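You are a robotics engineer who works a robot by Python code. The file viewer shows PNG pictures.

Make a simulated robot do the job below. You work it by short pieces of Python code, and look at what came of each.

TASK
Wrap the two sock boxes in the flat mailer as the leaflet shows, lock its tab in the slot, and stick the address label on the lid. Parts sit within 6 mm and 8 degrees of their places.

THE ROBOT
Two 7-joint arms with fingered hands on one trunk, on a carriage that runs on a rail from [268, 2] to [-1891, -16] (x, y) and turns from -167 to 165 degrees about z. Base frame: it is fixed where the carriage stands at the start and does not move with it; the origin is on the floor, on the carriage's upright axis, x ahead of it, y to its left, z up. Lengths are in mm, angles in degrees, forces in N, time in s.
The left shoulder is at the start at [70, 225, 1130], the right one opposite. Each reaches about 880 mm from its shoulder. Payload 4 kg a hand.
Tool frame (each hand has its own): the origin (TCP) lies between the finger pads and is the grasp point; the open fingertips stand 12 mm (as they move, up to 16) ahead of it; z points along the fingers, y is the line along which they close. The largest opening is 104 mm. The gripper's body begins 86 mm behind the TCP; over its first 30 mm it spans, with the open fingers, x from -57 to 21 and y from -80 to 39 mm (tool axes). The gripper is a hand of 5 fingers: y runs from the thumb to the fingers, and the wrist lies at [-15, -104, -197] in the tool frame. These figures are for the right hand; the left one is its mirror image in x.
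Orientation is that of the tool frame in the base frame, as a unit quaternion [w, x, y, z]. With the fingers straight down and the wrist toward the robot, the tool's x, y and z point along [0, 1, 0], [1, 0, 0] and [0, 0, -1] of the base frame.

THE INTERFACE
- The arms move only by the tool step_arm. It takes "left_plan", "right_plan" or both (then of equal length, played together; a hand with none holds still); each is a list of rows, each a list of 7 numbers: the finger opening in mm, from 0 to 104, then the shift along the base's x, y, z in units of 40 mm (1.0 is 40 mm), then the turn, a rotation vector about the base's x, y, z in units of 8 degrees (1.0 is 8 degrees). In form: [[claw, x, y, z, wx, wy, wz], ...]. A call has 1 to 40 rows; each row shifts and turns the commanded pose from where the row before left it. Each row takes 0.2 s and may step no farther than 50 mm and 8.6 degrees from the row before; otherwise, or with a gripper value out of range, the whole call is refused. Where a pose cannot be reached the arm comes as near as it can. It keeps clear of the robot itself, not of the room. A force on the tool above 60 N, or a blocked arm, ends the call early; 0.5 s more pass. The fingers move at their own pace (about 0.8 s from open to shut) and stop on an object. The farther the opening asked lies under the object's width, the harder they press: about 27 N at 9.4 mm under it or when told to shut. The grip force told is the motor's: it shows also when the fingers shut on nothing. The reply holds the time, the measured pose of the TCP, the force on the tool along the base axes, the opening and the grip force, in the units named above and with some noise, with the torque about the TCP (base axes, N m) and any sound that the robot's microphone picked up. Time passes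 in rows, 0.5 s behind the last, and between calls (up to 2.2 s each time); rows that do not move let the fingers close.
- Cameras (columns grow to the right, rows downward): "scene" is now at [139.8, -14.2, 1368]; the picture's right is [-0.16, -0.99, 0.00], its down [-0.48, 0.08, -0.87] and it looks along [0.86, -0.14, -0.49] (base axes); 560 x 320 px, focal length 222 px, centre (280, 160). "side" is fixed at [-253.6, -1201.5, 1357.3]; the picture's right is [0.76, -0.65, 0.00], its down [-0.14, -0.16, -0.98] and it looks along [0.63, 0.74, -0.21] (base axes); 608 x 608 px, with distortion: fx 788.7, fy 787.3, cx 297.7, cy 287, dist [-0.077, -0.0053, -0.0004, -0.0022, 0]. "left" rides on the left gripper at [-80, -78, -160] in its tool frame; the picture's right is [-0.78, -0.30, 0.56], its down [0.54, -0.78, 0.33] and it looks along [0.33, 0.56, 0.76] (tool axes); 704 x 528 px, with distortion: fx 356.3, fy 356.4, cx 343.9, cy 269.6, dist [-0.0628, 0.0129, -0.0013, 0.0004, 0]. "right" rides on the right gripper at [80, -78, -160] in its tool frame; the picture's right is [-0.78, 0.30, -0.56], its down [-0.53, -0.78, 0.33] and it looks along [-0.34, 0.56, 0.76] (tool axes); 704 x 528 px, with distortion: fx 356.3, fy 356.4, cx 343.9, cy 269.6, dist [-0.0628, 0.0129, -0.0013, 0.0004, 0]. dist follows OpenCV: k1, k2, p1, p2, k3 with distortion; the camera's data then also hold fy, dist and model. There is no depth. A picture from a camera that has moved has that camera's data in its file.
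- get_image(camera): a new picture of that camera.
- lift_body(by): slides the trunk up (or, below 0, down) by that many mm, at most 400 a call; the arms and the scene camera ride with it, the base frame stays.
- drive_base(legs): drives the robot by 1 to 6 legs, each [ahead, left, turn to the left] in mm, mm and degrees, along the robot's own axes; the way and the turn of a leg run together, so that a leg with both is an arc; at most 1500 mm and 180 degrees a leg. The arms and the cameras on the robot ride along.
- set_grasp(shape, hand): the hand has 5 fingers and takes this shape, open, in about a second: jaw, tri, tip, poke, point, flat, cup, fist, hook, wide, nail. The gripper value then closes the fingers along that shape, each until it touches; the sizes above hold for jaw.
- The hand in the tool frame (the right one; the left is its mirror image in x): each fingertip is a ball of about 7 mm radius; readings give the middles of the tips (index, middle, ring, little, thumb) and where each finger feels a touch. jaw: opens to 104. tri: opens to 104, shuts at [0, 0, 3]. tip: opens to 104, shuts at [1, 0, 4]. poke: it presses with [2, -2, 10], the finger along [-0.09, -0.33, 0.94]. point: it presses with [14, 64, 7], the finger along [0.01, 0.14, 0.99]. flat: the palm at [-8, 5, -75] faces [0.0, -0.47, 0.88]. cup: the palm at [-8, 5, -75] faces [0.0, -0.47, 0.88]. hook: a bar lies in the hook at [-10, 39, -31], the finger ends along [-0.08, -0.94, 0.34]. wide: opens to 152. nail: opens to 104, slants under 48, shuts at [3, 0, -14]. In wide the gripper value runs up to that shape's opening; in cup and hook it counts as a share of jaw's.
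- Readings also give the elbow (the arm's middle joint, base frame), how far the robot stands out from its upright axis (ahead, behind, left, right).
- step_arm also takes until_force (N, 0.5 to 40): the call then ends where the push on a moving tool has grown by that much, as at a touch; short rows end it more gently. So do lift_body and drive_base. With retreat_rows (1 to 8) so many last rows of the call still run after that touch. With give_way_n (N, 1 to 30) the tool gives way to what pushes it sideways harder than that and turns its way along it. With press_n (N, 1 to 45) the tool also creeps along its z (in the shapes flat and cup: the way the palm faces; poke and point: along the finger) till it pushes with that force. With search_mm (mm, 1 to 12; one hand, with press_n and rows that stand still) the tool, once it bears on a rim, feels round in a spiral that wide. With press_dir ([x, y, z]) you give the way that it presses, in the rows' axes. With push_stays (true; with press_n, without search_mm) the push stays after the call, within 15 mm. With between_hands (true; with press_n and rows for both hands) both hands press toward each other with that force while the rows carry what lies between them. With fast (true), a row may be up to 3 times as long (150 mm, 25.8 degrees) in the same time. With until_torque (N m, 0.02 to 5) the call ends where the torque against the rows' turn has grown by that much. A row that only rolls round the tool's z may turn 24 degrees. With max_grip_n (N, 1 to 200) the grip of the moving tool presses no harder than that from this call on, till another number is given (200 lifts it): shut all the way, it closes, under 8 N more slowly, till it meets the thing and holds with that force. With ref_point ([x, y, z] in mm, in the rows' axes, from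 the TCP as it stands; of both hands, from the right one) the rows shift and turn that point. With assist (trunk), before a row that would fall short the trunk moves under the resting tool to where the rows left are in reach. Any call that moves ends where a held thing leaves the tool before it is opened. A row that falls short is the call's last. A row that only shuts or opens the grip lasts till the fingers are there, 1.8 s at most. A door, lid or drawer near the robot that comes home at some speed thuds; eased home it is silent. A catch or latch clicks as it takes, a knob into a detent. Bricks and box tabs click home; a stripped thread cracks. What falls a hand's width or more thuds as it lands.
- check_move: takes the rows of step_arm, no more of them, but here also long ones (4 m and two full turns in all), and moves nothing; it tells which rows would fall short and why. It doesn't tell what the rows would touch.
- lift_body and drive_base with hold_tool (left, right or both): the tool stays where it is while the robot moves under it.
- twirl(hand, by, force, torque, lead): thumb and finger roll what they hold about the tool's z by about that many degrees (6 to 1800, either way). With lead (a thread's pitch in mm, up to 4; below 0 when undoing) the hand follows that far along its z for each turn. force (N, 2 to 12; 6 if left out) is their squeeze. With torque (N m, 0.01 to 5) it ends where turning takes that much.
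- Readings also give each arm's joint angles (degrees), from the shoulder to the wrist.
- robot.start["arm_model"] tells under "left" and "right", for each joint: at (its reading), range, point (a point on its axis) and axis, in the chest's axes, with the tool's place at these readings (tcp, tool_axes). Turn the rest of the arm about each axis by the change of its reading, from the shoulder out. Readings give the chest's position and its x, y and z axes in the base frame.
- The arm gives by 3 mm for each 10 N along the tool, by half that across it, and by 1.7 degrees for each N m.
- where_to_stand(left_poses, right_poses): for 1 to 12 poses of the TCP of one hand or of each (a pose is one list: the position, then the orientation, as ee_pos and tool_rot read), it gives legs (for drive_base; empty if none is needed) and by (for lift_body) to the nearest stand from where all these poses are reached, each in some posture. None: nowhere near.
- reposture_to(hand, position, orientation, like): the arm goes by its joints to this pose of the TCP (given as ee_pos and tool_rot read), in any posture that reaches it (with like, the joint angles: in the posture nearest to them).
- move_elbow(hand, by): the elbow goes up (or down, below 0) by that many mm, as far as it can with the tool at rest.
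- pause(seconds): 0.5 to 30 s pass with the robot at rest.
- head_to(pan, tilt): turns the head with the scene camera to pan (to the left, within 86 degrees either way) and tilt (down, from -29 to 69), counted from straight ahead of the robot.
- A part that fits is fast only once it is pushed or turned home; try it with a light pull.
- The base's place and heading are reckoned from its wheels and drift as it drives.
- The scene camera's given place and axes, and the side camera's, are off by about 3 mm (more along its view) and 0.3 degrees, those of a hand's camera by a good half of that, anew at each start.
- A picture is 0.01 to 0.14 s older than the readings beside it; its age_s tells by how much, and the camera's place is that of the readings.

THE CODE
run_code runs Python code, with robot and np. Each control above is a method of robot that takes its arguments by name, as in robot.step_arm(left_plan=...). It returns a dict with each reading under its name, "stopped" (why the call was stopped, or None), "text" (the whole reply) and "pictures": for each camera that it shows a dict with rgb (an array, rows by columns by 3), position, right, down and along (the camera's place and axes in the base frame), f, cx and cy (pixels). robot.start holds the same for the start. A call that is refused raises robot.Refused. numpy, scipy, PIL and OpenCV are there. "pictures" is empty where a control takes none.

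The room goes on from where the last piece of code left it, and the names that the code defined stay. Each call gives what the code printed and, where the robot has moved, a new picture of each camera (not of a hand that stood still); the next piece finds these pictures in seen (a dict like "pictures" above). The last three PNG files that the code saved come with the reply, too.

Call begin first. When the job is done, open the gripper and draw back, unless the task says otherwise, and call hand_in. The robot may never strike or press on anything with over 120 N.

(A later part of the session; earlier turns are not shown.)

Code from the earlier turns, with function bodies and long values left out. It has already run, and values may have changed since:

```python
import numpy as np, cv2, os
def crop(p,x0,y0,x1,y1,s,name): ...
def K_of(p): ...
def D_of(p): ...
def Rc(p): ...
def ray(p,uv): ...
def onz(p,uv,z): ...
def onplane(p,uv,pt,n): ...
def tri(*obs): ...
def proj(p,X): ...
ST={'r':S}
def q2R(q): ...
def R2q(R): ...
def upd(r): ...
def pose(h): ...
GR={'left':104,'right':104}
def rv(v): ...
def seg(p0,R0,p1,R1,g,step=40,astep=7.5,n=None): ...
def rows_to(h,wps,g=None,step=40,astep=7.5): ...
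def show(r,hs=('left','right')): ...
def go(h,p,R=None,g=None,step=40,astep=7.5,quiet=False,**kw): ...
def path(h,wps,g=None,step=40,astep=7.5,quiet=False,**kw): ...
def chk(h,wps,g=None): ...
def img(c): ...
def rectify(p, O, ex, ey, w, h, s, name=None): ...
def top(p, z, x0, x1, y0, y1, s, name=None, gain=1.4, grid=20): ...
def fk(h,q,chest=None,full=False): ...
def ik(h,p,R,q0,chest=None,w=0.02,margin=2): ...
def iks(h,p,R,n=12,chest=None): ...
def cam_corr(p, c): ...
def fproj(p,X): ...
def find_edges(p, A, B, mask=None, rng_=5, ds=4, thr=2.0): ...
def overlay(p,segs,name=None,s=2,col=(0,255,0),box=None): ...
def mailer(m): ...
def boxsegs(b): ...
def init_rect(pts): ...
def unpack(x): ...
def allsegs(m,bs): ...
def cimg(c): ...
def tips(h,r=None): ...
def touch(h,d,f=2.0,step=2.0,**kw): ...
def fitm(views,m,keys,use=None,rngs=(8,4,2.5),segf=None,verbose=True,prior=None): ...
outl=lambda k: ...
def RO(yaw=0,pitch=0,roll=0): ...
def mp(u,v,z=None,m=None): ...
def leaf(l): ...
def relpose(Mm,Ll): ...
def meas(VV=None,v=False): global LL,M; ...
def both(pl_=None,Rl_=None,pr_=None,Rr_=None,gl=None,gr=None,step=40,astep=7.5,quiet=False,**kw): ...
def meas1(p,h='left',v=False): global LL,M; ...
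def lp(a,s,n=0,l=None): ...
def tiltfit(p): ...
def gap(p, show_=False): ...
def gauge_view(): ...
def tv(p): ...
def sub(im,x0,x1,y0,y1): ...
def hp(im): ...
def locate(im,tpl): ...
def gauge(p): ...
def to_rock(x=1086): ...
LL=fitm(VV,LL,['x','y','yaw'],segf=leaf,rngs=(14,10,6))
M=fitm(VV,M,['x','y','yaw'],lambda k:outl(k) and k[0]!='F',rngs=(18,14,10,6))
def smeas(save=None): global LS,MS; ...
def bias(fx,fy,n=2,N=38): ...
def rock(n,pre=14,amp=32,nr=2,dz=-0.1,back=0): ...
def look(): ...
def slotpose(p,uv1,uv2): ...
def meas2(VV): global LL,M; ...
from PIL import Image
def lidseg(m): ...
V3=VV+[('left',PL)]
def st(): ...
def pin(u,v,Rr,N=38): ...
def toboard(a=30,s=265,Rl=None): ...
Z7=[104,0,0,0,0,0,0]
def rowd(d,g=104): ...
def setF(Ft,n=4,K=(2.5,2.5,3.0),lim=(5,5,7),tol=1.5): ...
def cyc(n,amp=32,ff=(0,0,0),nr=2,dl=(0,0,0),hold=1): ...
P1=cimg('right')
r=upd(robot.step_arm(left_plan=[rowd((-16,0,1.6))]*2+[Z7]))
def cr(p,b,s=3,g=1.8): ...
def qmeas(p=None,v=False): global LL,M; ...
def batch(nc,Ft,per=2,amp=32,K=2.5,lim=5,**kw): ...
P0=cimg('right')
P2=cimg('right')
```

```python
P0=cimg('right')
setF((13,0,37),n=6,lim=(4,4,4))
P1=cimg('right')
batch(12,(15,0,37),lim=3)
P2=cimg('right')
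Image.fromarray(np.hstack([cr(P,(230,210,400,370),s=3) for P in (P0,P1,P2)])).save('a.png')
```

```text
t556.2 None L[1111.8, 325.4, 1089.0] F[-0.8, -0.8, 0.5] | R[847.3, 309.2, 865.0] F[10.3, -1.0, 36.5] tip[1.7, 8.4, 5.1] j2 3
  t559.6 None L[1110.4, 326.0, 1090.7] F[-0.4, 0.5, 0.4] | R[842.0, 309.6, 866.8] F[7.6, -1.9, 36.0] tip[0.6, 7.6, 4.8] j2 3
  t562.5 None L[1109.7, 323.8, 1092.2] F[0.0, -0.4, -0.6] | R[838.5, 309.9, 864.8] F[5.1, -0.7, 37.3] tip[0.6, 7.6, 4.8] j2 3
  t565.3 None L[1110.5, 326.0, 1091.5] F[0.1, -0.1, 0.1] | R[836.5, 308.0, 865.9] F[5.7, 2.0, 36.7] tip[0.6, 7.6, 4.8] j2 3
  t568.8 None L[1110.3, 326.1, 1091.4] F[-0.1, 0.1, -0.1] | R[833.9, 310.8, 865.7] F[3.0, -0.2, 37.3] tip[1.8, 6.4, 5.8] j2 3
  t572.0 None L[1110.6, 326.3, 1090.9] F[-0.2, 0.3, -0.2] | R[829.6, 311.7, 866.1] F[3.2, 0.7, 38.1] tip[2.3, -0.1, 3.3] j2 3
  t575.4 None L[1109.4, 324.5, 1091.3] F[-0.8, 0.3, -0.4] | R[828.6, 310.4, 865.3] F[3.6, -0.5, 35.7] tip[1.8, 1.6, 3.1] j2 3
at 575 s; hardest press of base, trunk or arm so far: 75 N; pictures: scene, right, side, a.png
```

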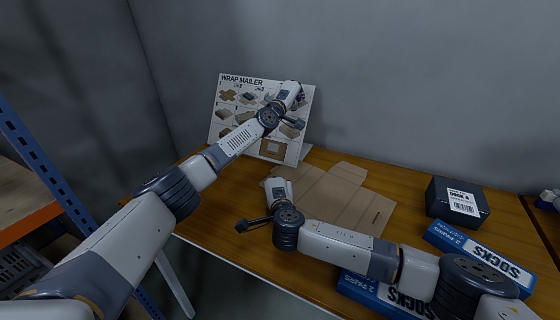

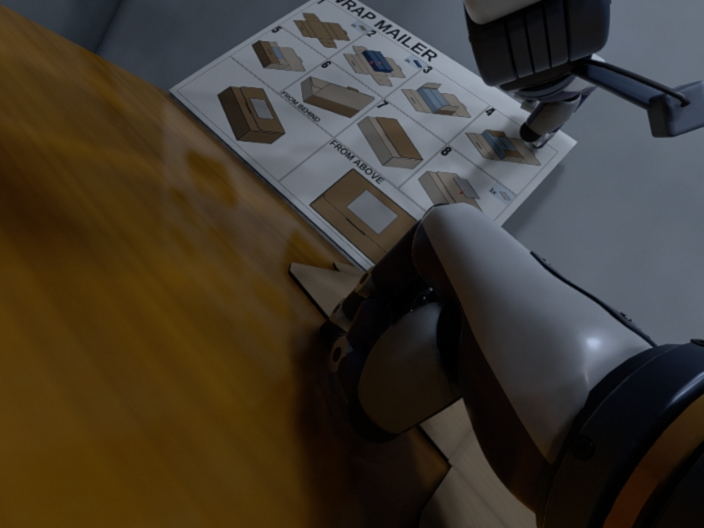

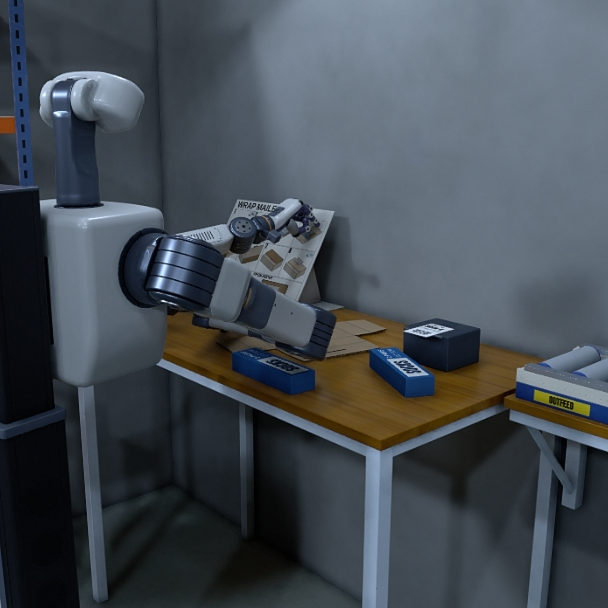

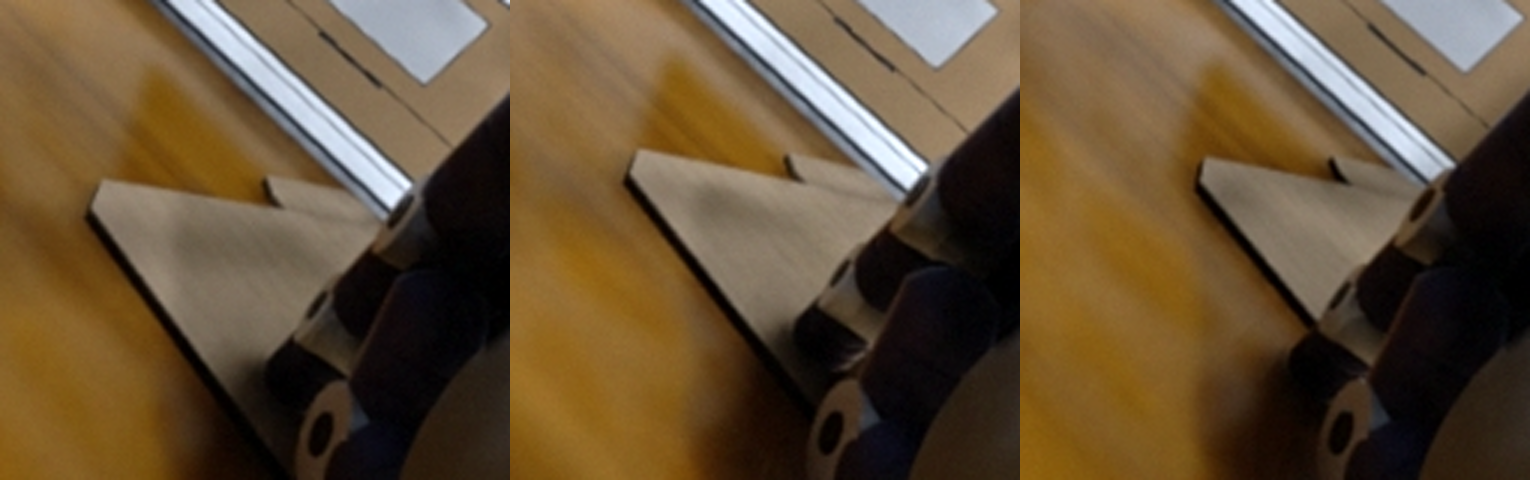

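```python
VV=look(); meas2(VV); st()
for h,p in VV: overlay(p,list(mailer(M).values())+list(leaf(LL).values()),h+'.png',s=1)
```

```text
t 581.8 depth 50.4 width 56.7 angle 13.06 | M [913.3, 147.2, -12.3, -0.2, 0.4] L [998.0, 291.1, 0.8]
  t581.8 None L[947.9, 385.4, 1029.4] F[-0.2, -0.2, 0.3] | R[822.3, 134.3, 969.6] F[-0.3, 0.5, -0.4] tip[1.8, 1.6, 3.1] j2 36
at 582 s; hardest press of base, trunk or arm so far: 75 N; pictures: scene, right, left, side, left.png, right.png
```

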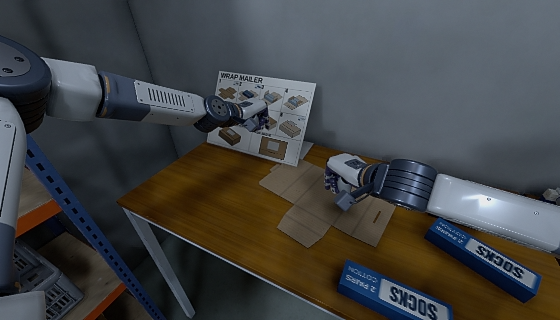

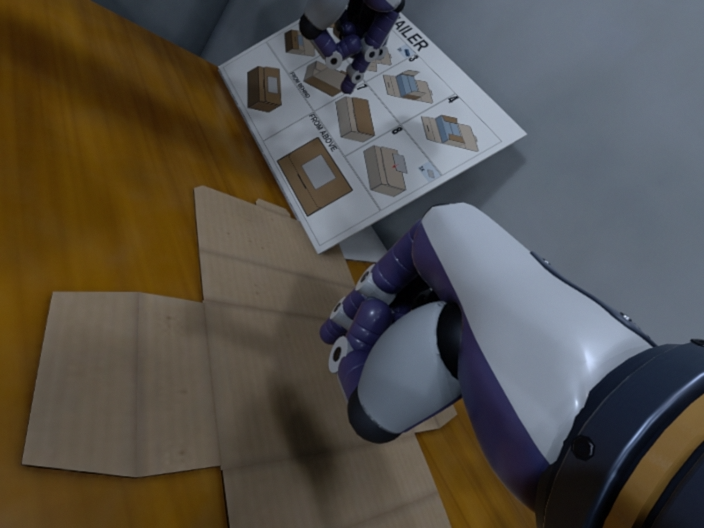

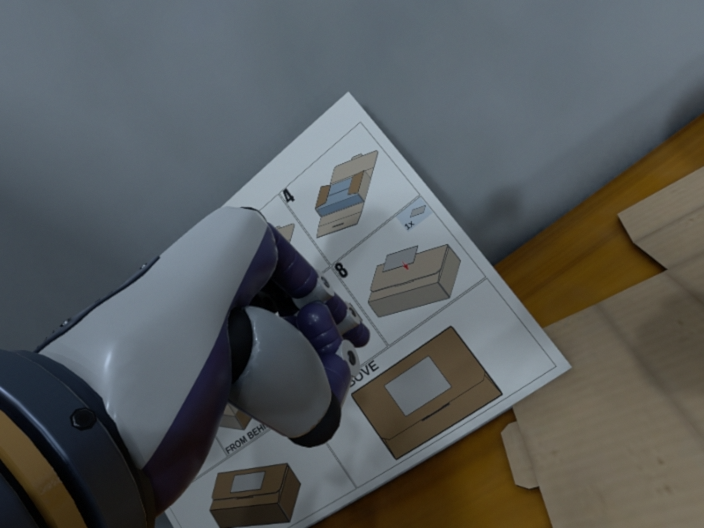

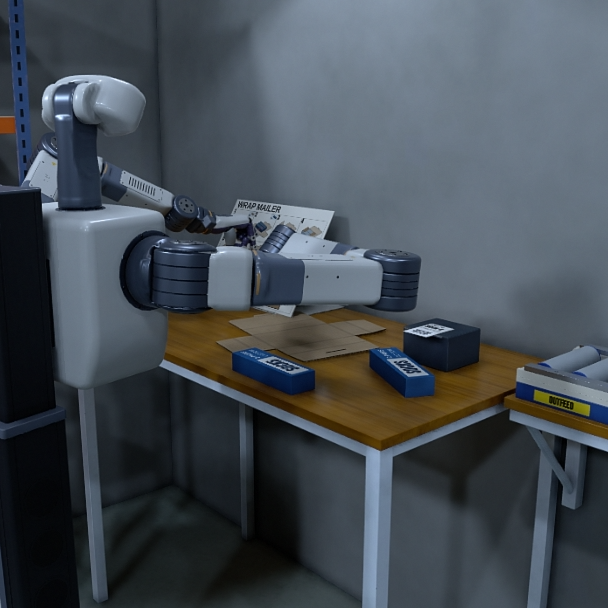

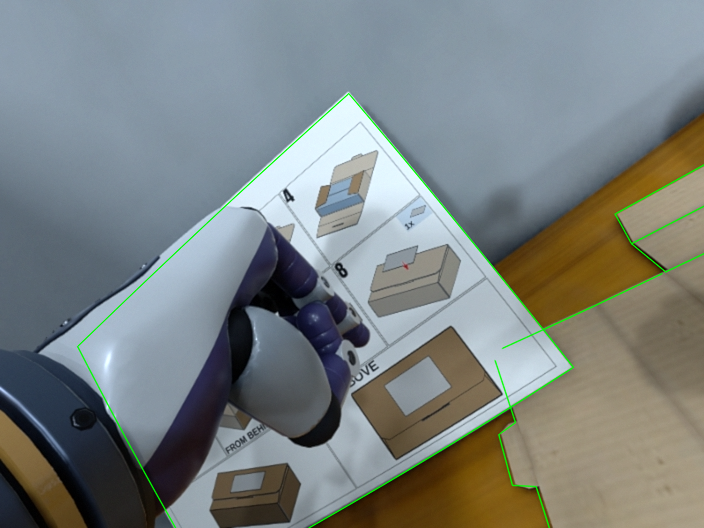

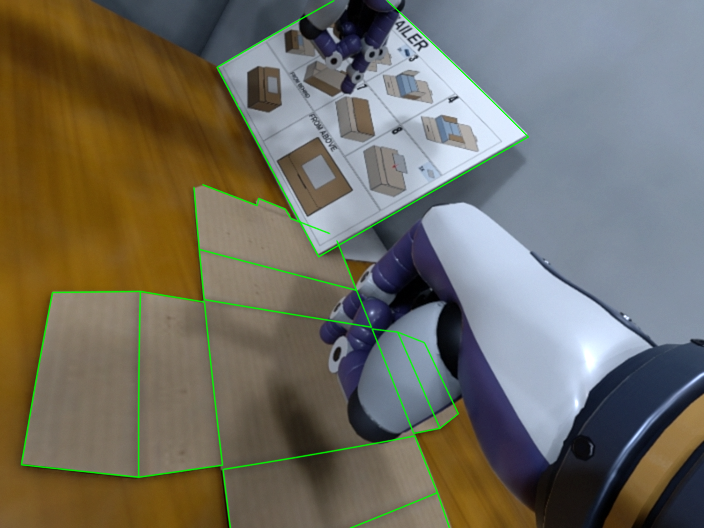

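```python
def warn(r):
    for l in r['text'].split('\n'):
        if 'out of reach' in l or 'sound' in l or 'heard' in l or 'blocked' in l: print('  !!',l)
    return r
_upd0=upd
def upd(r):
    warn(r); ST['r']={**ST['r'],**{k:v for k,v in r.items() if k!='pictures'}}
    return r
r=upd(robot.move_elbow(hand='left',by=-170)); print(r['left_joint angles'],r['left_elbow'],r['left_ee_pos'])
r=both((880,420,982),RO(-10,10),(820,30,1010),RO(60,15)); print(r['left_joint angles'],r['left_elbow'])
VV=[('left',cimg('left')),('right',cimg('right'))]; meas2(VV)
```

```text
!! left hand out of reach, approached as far as the arm can: row 1
[125.6, 38.0, -146.9, 86.4, 165.0, 9.4, -39.8] [472.4, 482.3, 1274.3] [947.9, 385.1, 1029.4]
  !! left hand out of reach, approached as far as the arm can: row 1 (row 1: joint 3, 5 at its end (1 is at the shoulder); short by 18.0 mm and 5.0 degrees)
t=583.1 stopped=None
  left p=[945.3, 388.5, 1023.5] q=[0.207, 0.729, 0.626, 0.182] F=[0.0, -0.4, -0.7] T=[0.01, 0.05, -0.03] gap=0.1 gf=0.0
  right p=[822.1, 109.7, 980.1] q=[0.065, 0.309, 0.933, 0.174] F=[0.2, -0.9, -1.2] T=[0.0, 0.02, 0.01] gap=0.0 gf=0.1
[124.8, 38.7, -146.5, 86.2, 164.3, 8.2, -39.9] [471.1, 483.6, 1273.1]
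t 583.1 depth 55.7 width 57.2 angle 12.55 | M [912.0, 146.5, -12.4, -1.9, 2.4] L [991.7, 290.9, 0.2]
at 583 s; hardest press of base, trunk or arm so far: 75 N; pictures: scene, right, left, side
```

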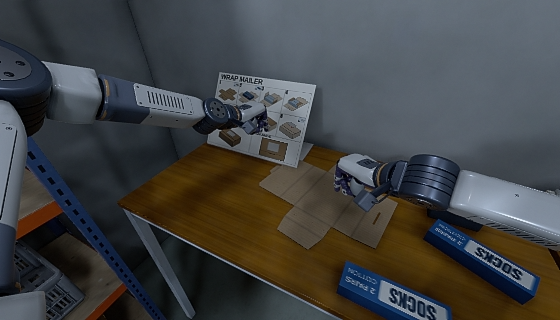

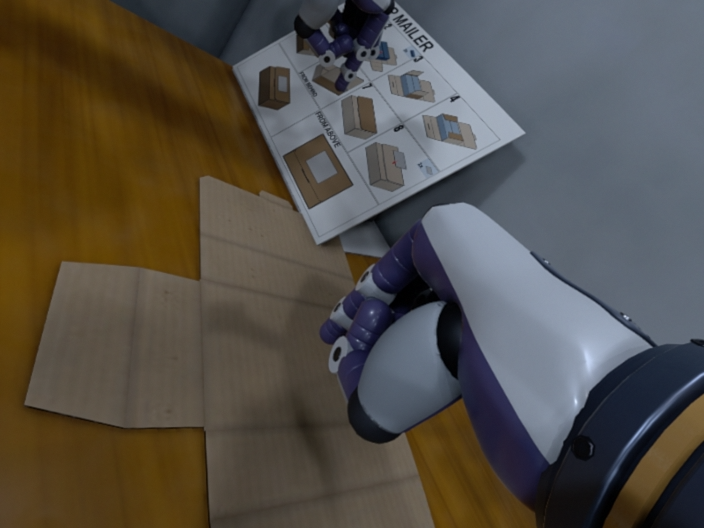

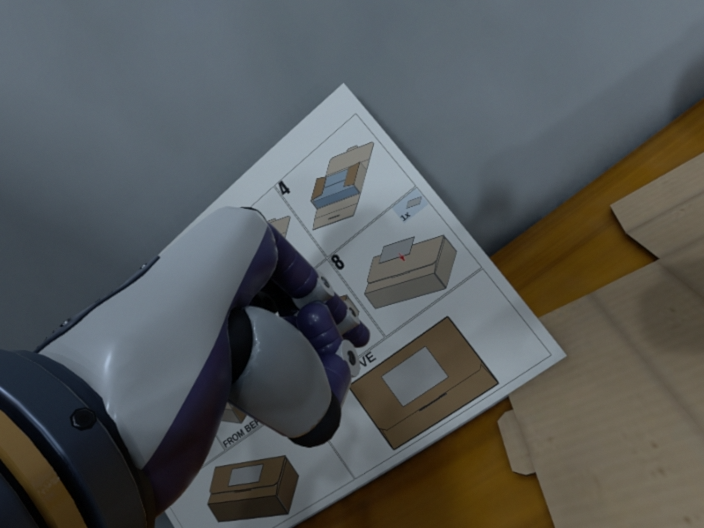

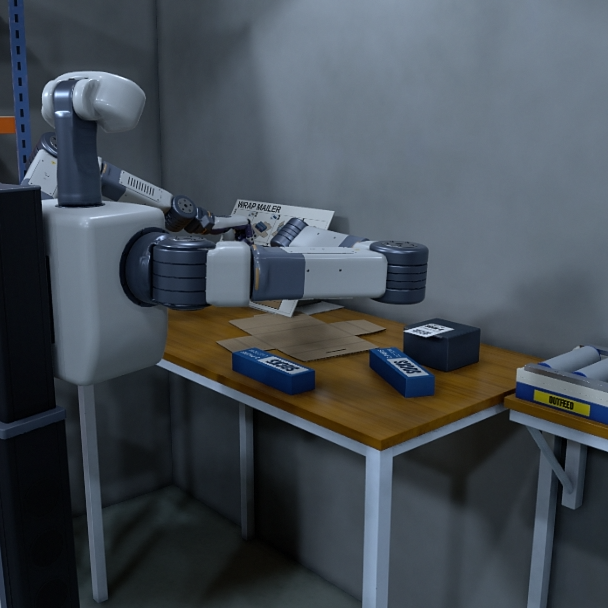

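```python
q0=np.array(ST['r']['left_joint angles'])
tp=np.array([820,430,1060.]); tR=RO(-8,30)
q1,e,a=ik('left',tp,tR,[79.6,53.2,-69.4,85.2,75.2,-55.3,9.9]); print(q1.round(0),e,a)
for t in np.linspace(0,1,9):
    p,R,pts,_=fk('left',q0+(q1-q0)*t,full=True); print(round(t,2),p.round(0),'elbow',pts[3].round(0),'wrist',pts[6].round(0),'cam',(p+R@[-80,-78,-160]).round(0))
```

```text
[ 75.  72. -64. 107.  67. -38.  23.] 0.004690570562923294 0.003511629643939799
0.0 [ 946.  387. 1025.] elbow [ 472.  484. 1274.] wrist [ 808.  422. 1117.] cam [ 784.  329. 1119.]
0.12 [ 928.  331. 1009.] elbow [ 469.  501. 1243.] wrist [ 801.  395. 1102.] cam [ 765.  308. 1114.]
0.25 [ 906.  295. 1005.] elbow [ 462.  516. 1214.] wrist [ 791.  379. 1096.] cam [ 745.  298. 1115.]
0.38 [ 886.  277. 1007.] elbow [ 450.  530. 1187.] wrist [ 778.  374. 1096.] cam [ 727.  296. 1120.]
0.5 [ 868.  279. 1013.] elbow [ 433.  542. 1163.] wrist [ 764.  378. 1102.] cam [ 711.  302. 1126.]
0.62 [ 854.  297. 1019.] elbow [ 413.  552. 1143.] wrist [ 748.  392. 1111.] cam [ 696.  314. 1133.]
0.75 [ 843.  329. 1028.] elbow [ 390.  561. 1127.] wrist [ 730.  412. 1123.] cam [ 684.  330. 1140.]
0.88 [ 833.  375. 1040.] elbow [ 365.  567. 1116.] wrist [ 709.  437. 1138.] cam [ 673.  349. 1149.]
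1.0 [ 820.  430. 1060.] elbow [ 339.  572. 1109.] wrist [ 685.  464. 1157.] cam [ 663.  371. 1160.]
at 583 s; hardest press of base, trunk or arm so far: 75 N; pictures: none, as the robot has not moved
```

```python
go('right',(820,30,1010),RO(60,15),quiet=True)
r=upd(robot.reposture_to(hand='left',position=[float(x) for x in tp],orientation=[float(x) for x in R2q(tR)],like=[float(x) for x in q1])); show(r); print(r['left_joint angles'],r['left_elbow'])
VV=look(); meas2(VV); print(ST['r']['left_joint angles'],ST['r']['right_joint angles'])
```

```text
t=587.1 stopped=None
  left p=[820.3, 430.0, 1060.2] q=[0.195, 0.729, 0.634, 0.167] F=[0.5, -0.2, 0.2] T=[-0.03, 0.0, 0.0] gap=0.1 gf=0.1
  right p=[820.2, 29.5, 1010.5] q=[0.034, 0.258, 0.957, 0.126] F=[0.2, 0.4, 0.3] T=[0.01, -0.01, -0.02] gap=0.0 gf=0.0
[82.4, 72.3, -70.5, 106.7, 69.8, -38.3, 23.3] [341.6, 572.4, 1110.1]
t 589.0 depth 52.6 width 56.5 angle 12.79 | M [912.8, 146.2, -12.2, -0.9, 0.9] L [995.4, 290.8, 0.5]
[82.4, 53.9, -74.3, 84.6, 77.2, -52.3, 9.8] [96.3, 52.1, -90.1, 113.6, 79.7, -42.6, 20.1]
at 589 s; hardest press of base, trunk or arm so far: 75 N; pictures: scene, right, left, side
```

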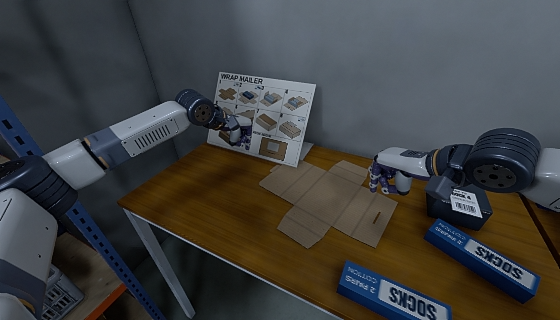

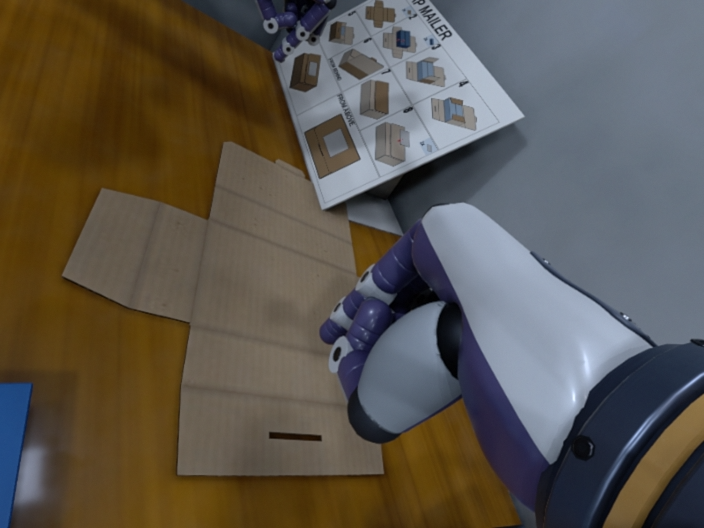

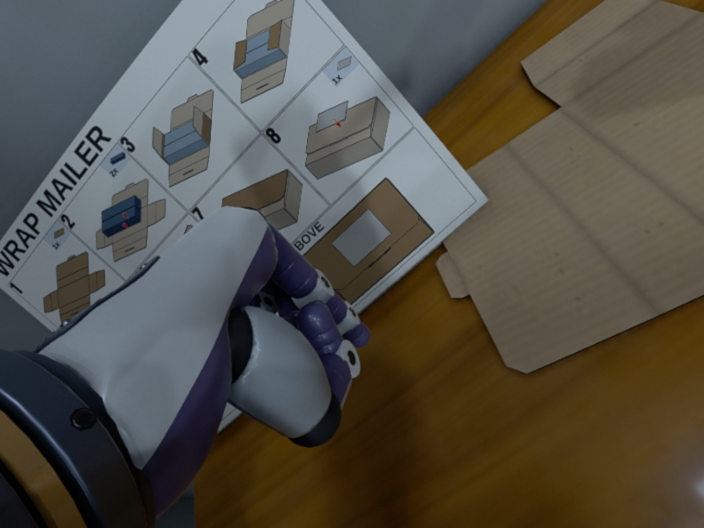

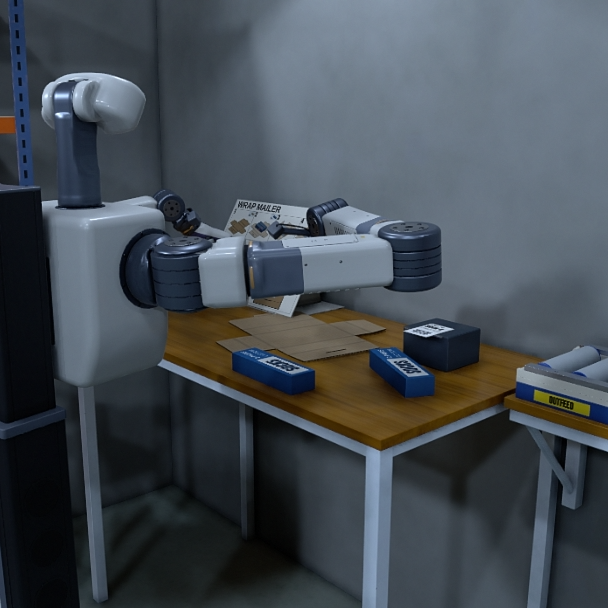

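```python
a=np.hstack([cr(V3[0][1],(410,60,704,400),s=2,g=1.6),cr(VV[0][1],(410,60,704,400),s=2,g=1.6)])
b=np.hstack([cr(V3[1][1],(190,120,420,330),s=3,g=1.6),cr(VV[1][1],(190,120,420,330),s=3,g=1.6)])
Image.fromarray(a).save('a.png'); Image.fromarray(b).save('b.png')
```

```text
at 589 s; hardest press of base, trunk or arm so far: 75 N; pictures: a.png, b.png
```

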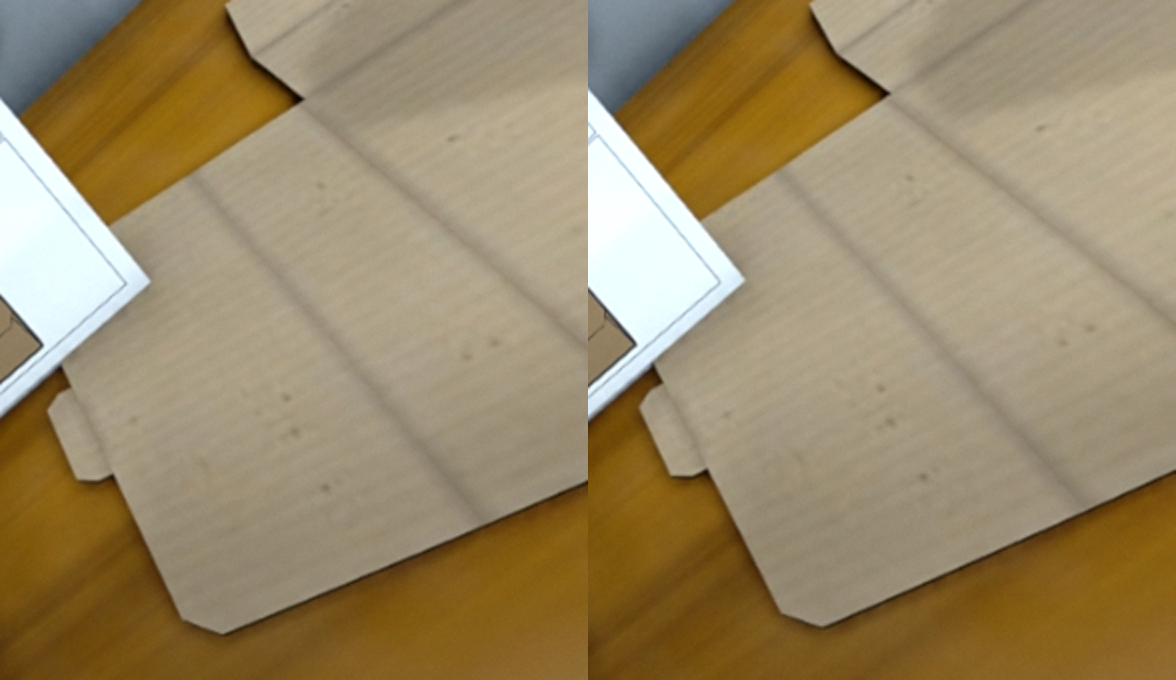

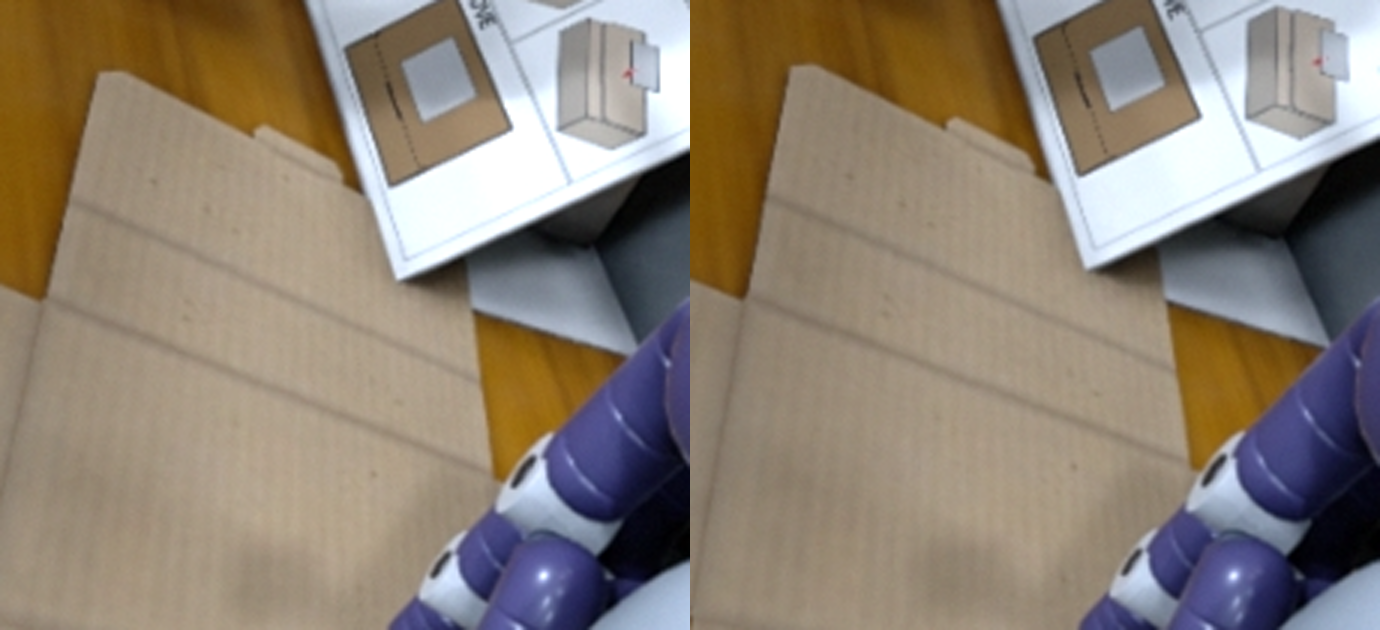

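```python
def tcp_for(h,ball,R): return np.array(ball,float)-R@np.array([2 if h=='right' else -2,0,3.3])
def ball(h):
    p,R=pose(h); return p+R@np.array(ST['r'][h+'_fingertips'][0])
def down(h,N=6,maxd=16):
    r=upd(robot.step_arm(**{h+'_plan':[rowd((0,0,-1.5))]*int(maxd/1.5)},until_force=2.5))
    return r
Rr=RO(0,15); Rl=RO(-30,15)
br=mp(102.7+11,-61.3-10,0); br[2]=867; bl=mp(-135,61.3+10,0); bl[2]=867
tr=tcp_for('right',br,Rr); tl=tcp_for('left',bl,Rl); print(tr,tl)
both(tl+[0,0,50],Rl,tr+[0,0,50],Rr,quiet=True)
both(tl+[0,0,9],Rl,tr+[0,0,9],Rr,quiet=True)
down('right'); st(); down('left'); st()
print(ball('left'),ball('right'))
```

```text
[1008.    50.4  870.2] [796.3 246.7 870.2]
  t594.3 stopped in row 9 (right hand): the force on the tool changed by as much as was asked; the commanded pose now lies on the row's line, as far along as the tool got L[796.6, 247.9, 879.5] F[-0.4, 0.5, -0.7] | R[1007.8, 50.2, 868.8] F[1.1, 0.3, 0.1] tip[0.9, 0.7, 3.7] j2 22
  t596.8 stopped in row 10 (left hand): the force on the tool changed by as much as was asked; the commanded pose now lies on the row's line, as far along as the tool got L[795.0, 247.0, 869.3] F[-0.1, 0.4, 0.0] | R[1007.8, 50.1, 869.1] F[-0.4, -0.2, 0.3] tip[0.9, 0.7, 3.7] j2 22
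[793.6 243.9 867.2] [1009.4   51.   865.7]
at 597 s; hardest press of base, trunk or arm so far: 75 N; pictures: scene, right, left, side
```

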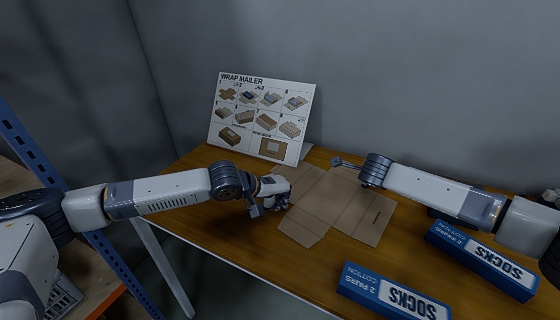

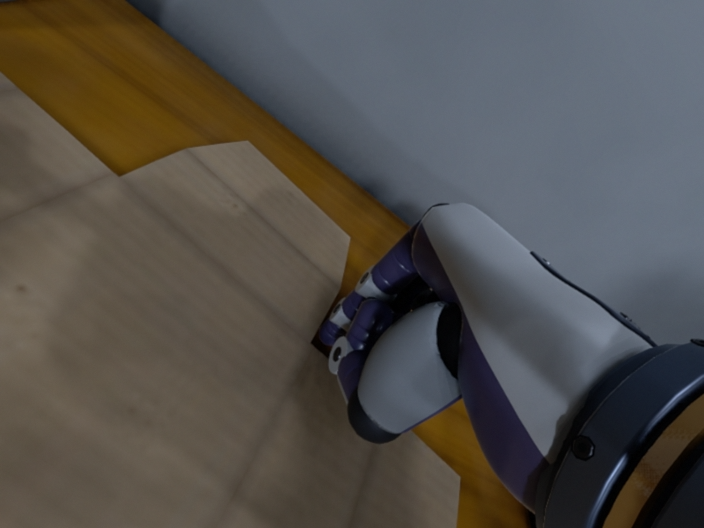

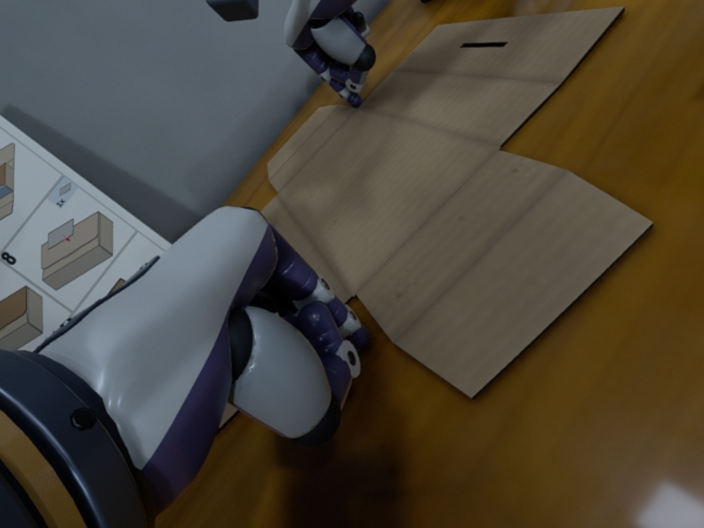

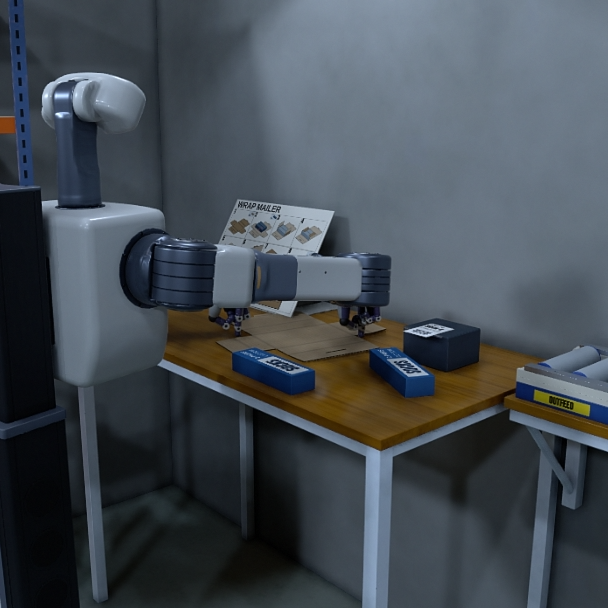

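```python
def two(dl,dr,n,**kw):
    r=upd(robot.step_arm(left_plan=[rowd(np.array(dl)/n,GR['left'])]*n,right_plan=[rowd(np.array(dr)/n,GR['right'])]*n,**kw)); st(); return r
Rm=rv([0,0,M['yaw']]); U,V,_=Rm.T
two((0,0,-3),(0,0,-2.5),1)
two(-V*4,-U*5+V*4,3)
two((-35,-4,0),(-35,0,0),9)
```

```text
t597.4 None L[794.9, 246.5, 869.5] F[0.2, 0.4, 6.1] | R[1006.1, 50.4, 869.7] F[0.4, 0.1, 1.8] tip[1.7, 1.2, 3.1] j2 22
  t598.4 None L[793.1, 243.4, 870.0] F[1.3, 1.0, 5.0] | R[1003.4, 53.9, 869.7] F[1.5, -1.5, 4.5] tip[1.9, 2.8, 4.0] j2 22
  t600.8 None L[759.7, 240.9, 869.1] F[0.8, 2.3, 3.5] | R[969.6, 54.1, 871.0] F[2.3, -2.5, 2.5] tip[1.9, -4.8, 1.0] j2 24
at 601 s; hardest press of base, trunk or arm so far: 75 N; pictures: scene, right, left, side
```

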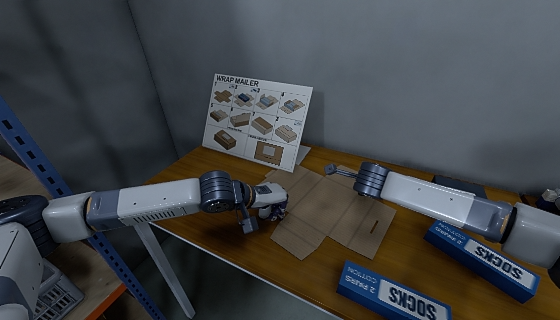

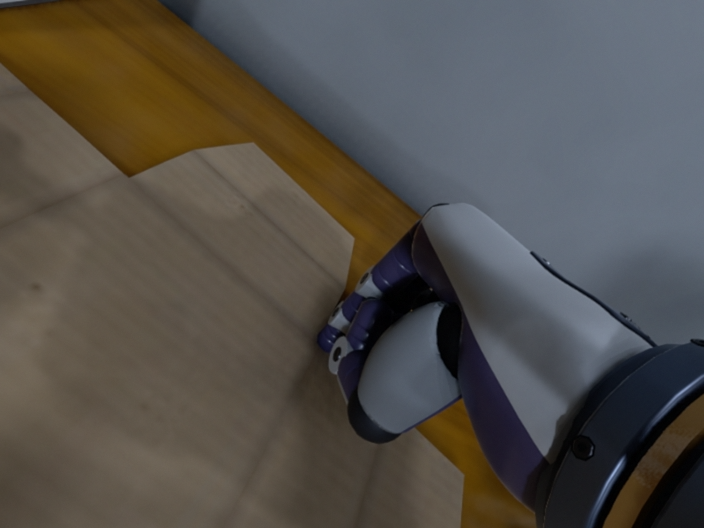

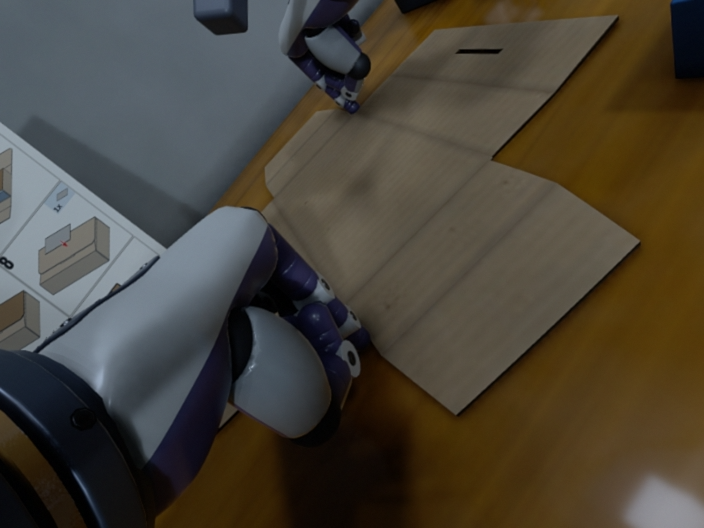

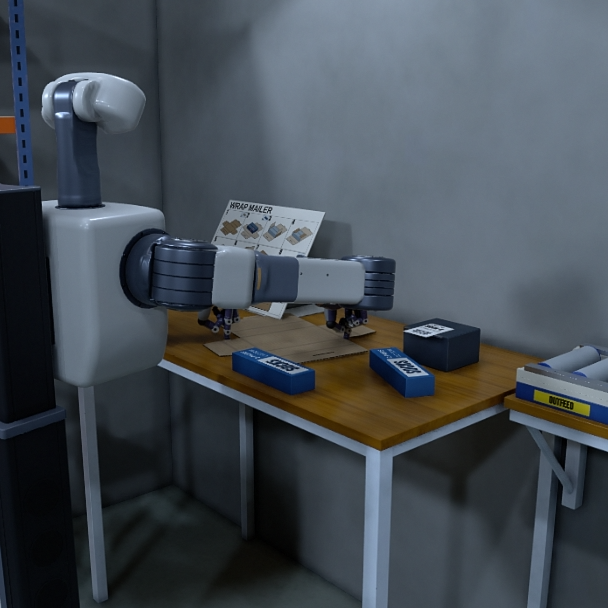

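```python
two((-25,0,0),(-25,0,0),6)
two((0,4,0),(3,-3,0),1)
two((0,0,40),(0,0,40),3)
M0=dict(M);L0_=dict(LL)
M['x']-=66; LL['x']-=72; M['yaw']+=1; LL['yaw']+=1
def look(d=0):
    p,R=pose('right')
    if p[2]<900: upd(robot.step_arm(right_plan=[[104,0,0,12/40,0,0,0]]*5))
    p,R=pose('left')
    if p[0]>960: go('left',p+[-70,10,0],R,quiet=True)
    both((LL['x']-114,LL['y']+130,982),RO(-10,10),(LL['x']-174,LL['y']-258,1010),RO(60,15),quiet=True)
    return [('left',cimg('left')),('right',cimg('right'))]
VV=look(); meas2(VV)
for h,p in VV: overlay(p,list(mailer(M).values())+list(leaf(LL).values()),h+'.png',s=1)
```

```text
t602.4 None L[736.8, 240.4, 868.8] F[1.3, 1.7, 3.3] | R[945.6, 54.4, 868.4] F[2.3, -2.1, 4.0] tip[4.4, -6.1, 0.0] j2 25
  t602.9 None L[733.5, 243.1, 867.7] F[0.9, -0.3, 3.0] | R[945.9, 53.5, 869.1] F[1.4, 0.2, 3.8] tip[4.0, -7.9, -1.0] j2 26
  t604.0 None L[733.4, 242.9, 905.9] F[-0.7, 0.2, -0.3] | R[944.8, 50.6, 907.5] F[-0.4, 0.4, -0.5] tip[2.0, 1.7, 2.7] j2 26
t 606.5 depth 53.7 width 56.0 angle 11.97 | M [850.1, 149.5, -12.5, 7.5, -11.7] L [932.3, 294.4, -0.6]
at 607 s; hardest press of base, trunk or arm so far: 75 N; pictures: scene, right, left, side, left.png, right.png
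```

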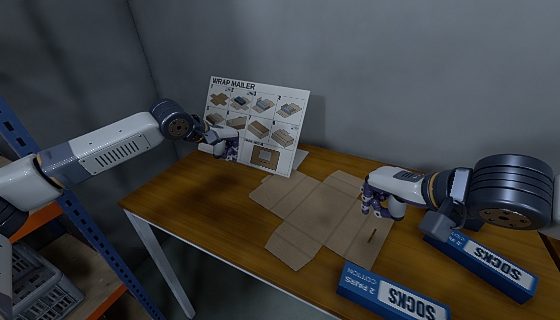

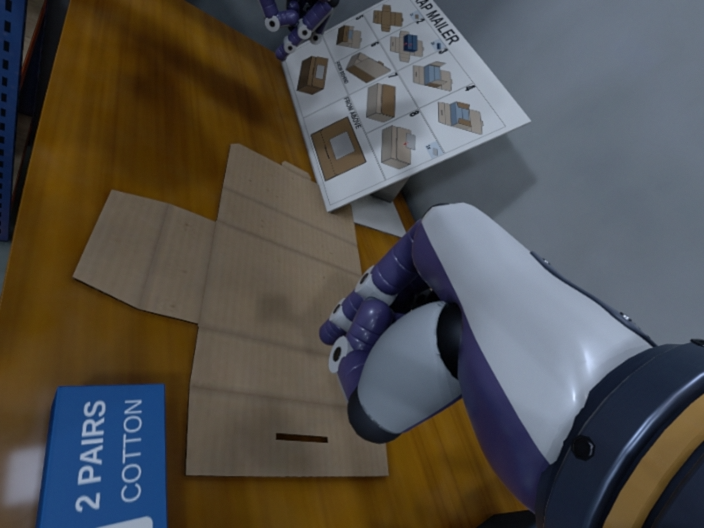

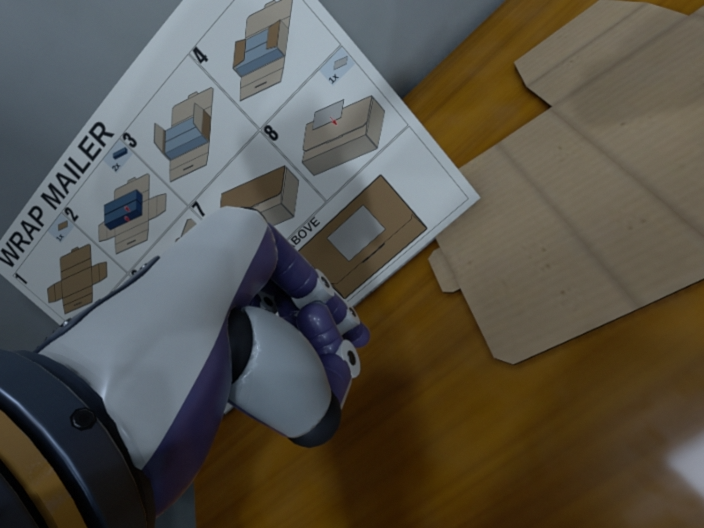

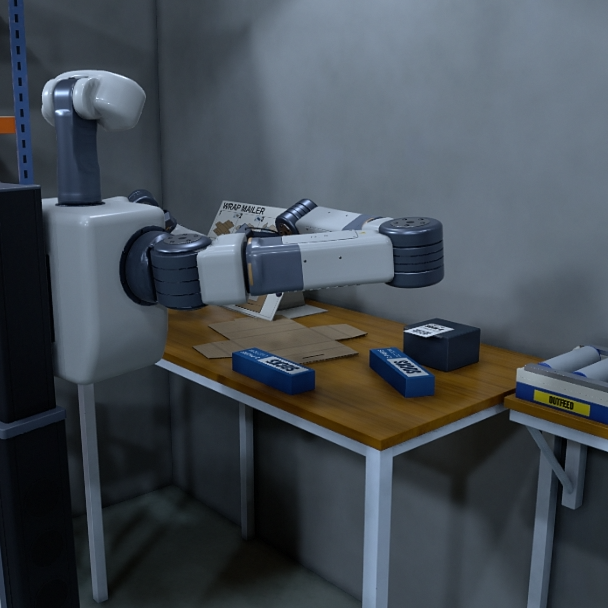

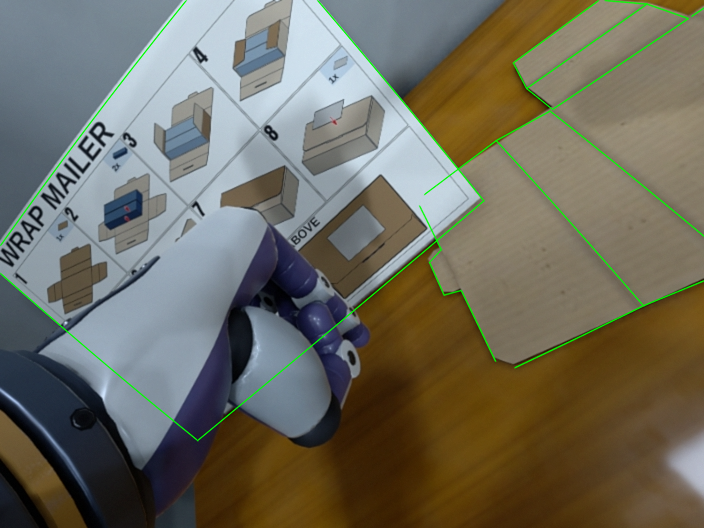

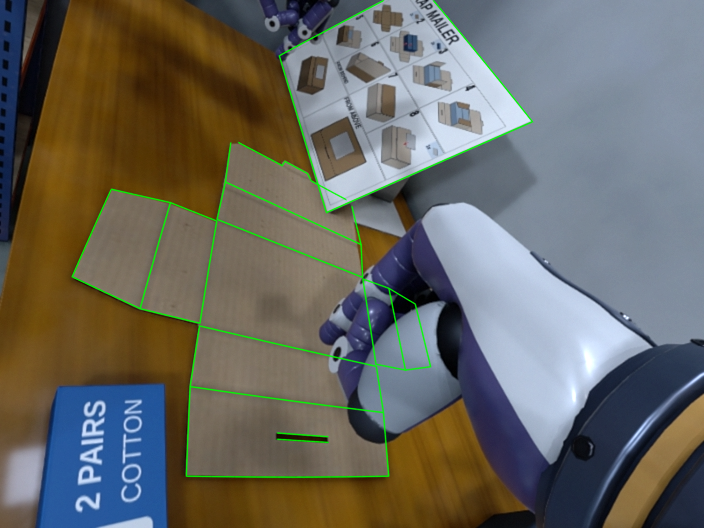

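```python
Rl=RO(3,60)
go('left',lp(35,250,7)+[-90,30,0],Rl,quiet=True)
toboard(35,250,Rl); upd(robot.step_arm(left_plan=[rowd((-5,0,0))]))
print(ST['r']['left_joint angles'],ST['r']['left_elbow'])
def pin(u,v,Rr,N=38):
    P=mp(u,v,863); P=np.array([P[0],P[1],0.]); off=Rr@np.array([2,3,4])
    tgt=P+[0,0,864+7]-off
    go('right',tgt+[0,0,45],Rr,quiet=True); go('right',tgt+[0,0,4],Rr,quiet=True)
    r=upd(robot.step_arm(right_plan=[rowd((0,0,-4))]*4)); st()
    for i in range(4):
        d=np.clip((N-ST['r']['right_wrist_force'][2])/3.0,-8,8)
        if abs(d)<0.7: break
        r=upd(robot.step_arm(right_plan=[rowd((0,0,-d))]))
        if r['stopped']: break
    st()
pin(-68,132,RO(15,37),40)
PP=[cimg('right')]
for i in range(7):
    r=upd(robot.step_arm(left_plan=[rowd((6,0,-0.6))])); st()
    if i%2==0: PP.append(cimg('right'))
    if r['stopped'] or abs(r['left_wrist_force'][0])>36: break
print(ST['r']['left_joint angles'])
Image.fromarray(np.hstack([cr(P,(150,150,400,380),s=2) for P in (PP[0],PP[2],PP[-1])])).save('a.png')
```

```text
t613.2 stopped in row 11 (left hand): the force on the tool changed by as much as was asked; the commanded pose now lies on the row's line, as far along as the tool got L[1050.8, 331.9, 1084.4] F[0.2, 0.4, -0.8] | R[751.8, 36.7, 1008.6] F[0.6, -0.5, -0.2] tip[1.5, -0.1, 3.1] j2 54
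  expected [1051.1  330.1 1083.7]
[64.5, 28.7, -51.7, 75.3, -10.9, -27.0, 66.4] [529.3, 440.9, 1009.1]
  t617.6 None L[1043.4, 330.7, 1085.4] F[-0.5, -0.1, 0.5] | R[808.4, 290.5, 868.9] F[-3.8, -1.4, 12.9] tip[1.7, 2.9, 3.7] j2 -5
  t620.8 None L[1040.9, 330.3, 1089.5] F[-0.5, 0.3, 0.3] | R[807.5, 291.2, 866.5] F[-2.4, -1.7, 38.5] tip[2.0, 3.8, 4.3] j2 -5
  t622.5 None L[1049.9, 333.3, 1086.0] F[-2.5, -0.4, 0.8] | R[808.7, 290.0, 868.3] F[2.8, 1.2, 38.0] tip[1.0, 2.7, 4.0] j2 -5
  t623.3 None L[1052.9, 333.5, 1086.2] F[-8.3, 1.5, 4.4] | R[808.4, 290.0, 868.2] F[2.8, 0.7, 37.6] tip[1.7, 3.4, 3.7] j2 -5
  t624.0 None L[1056.4, 333.2, 1088.9] F[-15.3, 1.2, 5.1] | R[808.3, 289.9, 868.6] F[5.0, 1.2, 36.7] tip[1.7, 3.4, 3.7] j2 -5
  t624.8 None L[1059.3, 333.2, 1092.6] F[-19.6, 2.5, 8.8] | R[808.5, 290.4, 868.6] F[6.9, 2.2, 35.2] tip[1.7, 3.4, 3.7] j2 -5
  t625.5 None L[1061.5, 334.0, 1093.7] F[-27.6, 2.2, 9.1] | R[808.0, 290.3, 868.7] F[7.3, 2.0, 33.9] tip[1.7, 3.4, 3.7] j2 -5
  t626.3 None L[1069.0, 331.6, 1089.7] F[-27.3, -0.8, 8.2] | R[810.3, 288.7, 866.7] F[11.6, 1.6, 31.0] tip[1.1, 8.3, 5.0] j2 -5
  t627.0 None L[1075.1, 330.6, 1088.5] F[-28.3, -0.9, 6.0] | R[811.3, 289.6, 866.9] F[13.1, 2.1, 30.1] tip[1.2, 8.7, 4.6] j2 -5
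[67.4, 22.6, -50.7, 62.6, -12.8, -20.1, 66.0]
at 627 s; hardest press of base, trunk or arm so far: 75 N; pictures: scene, right, left, side, a.png
```

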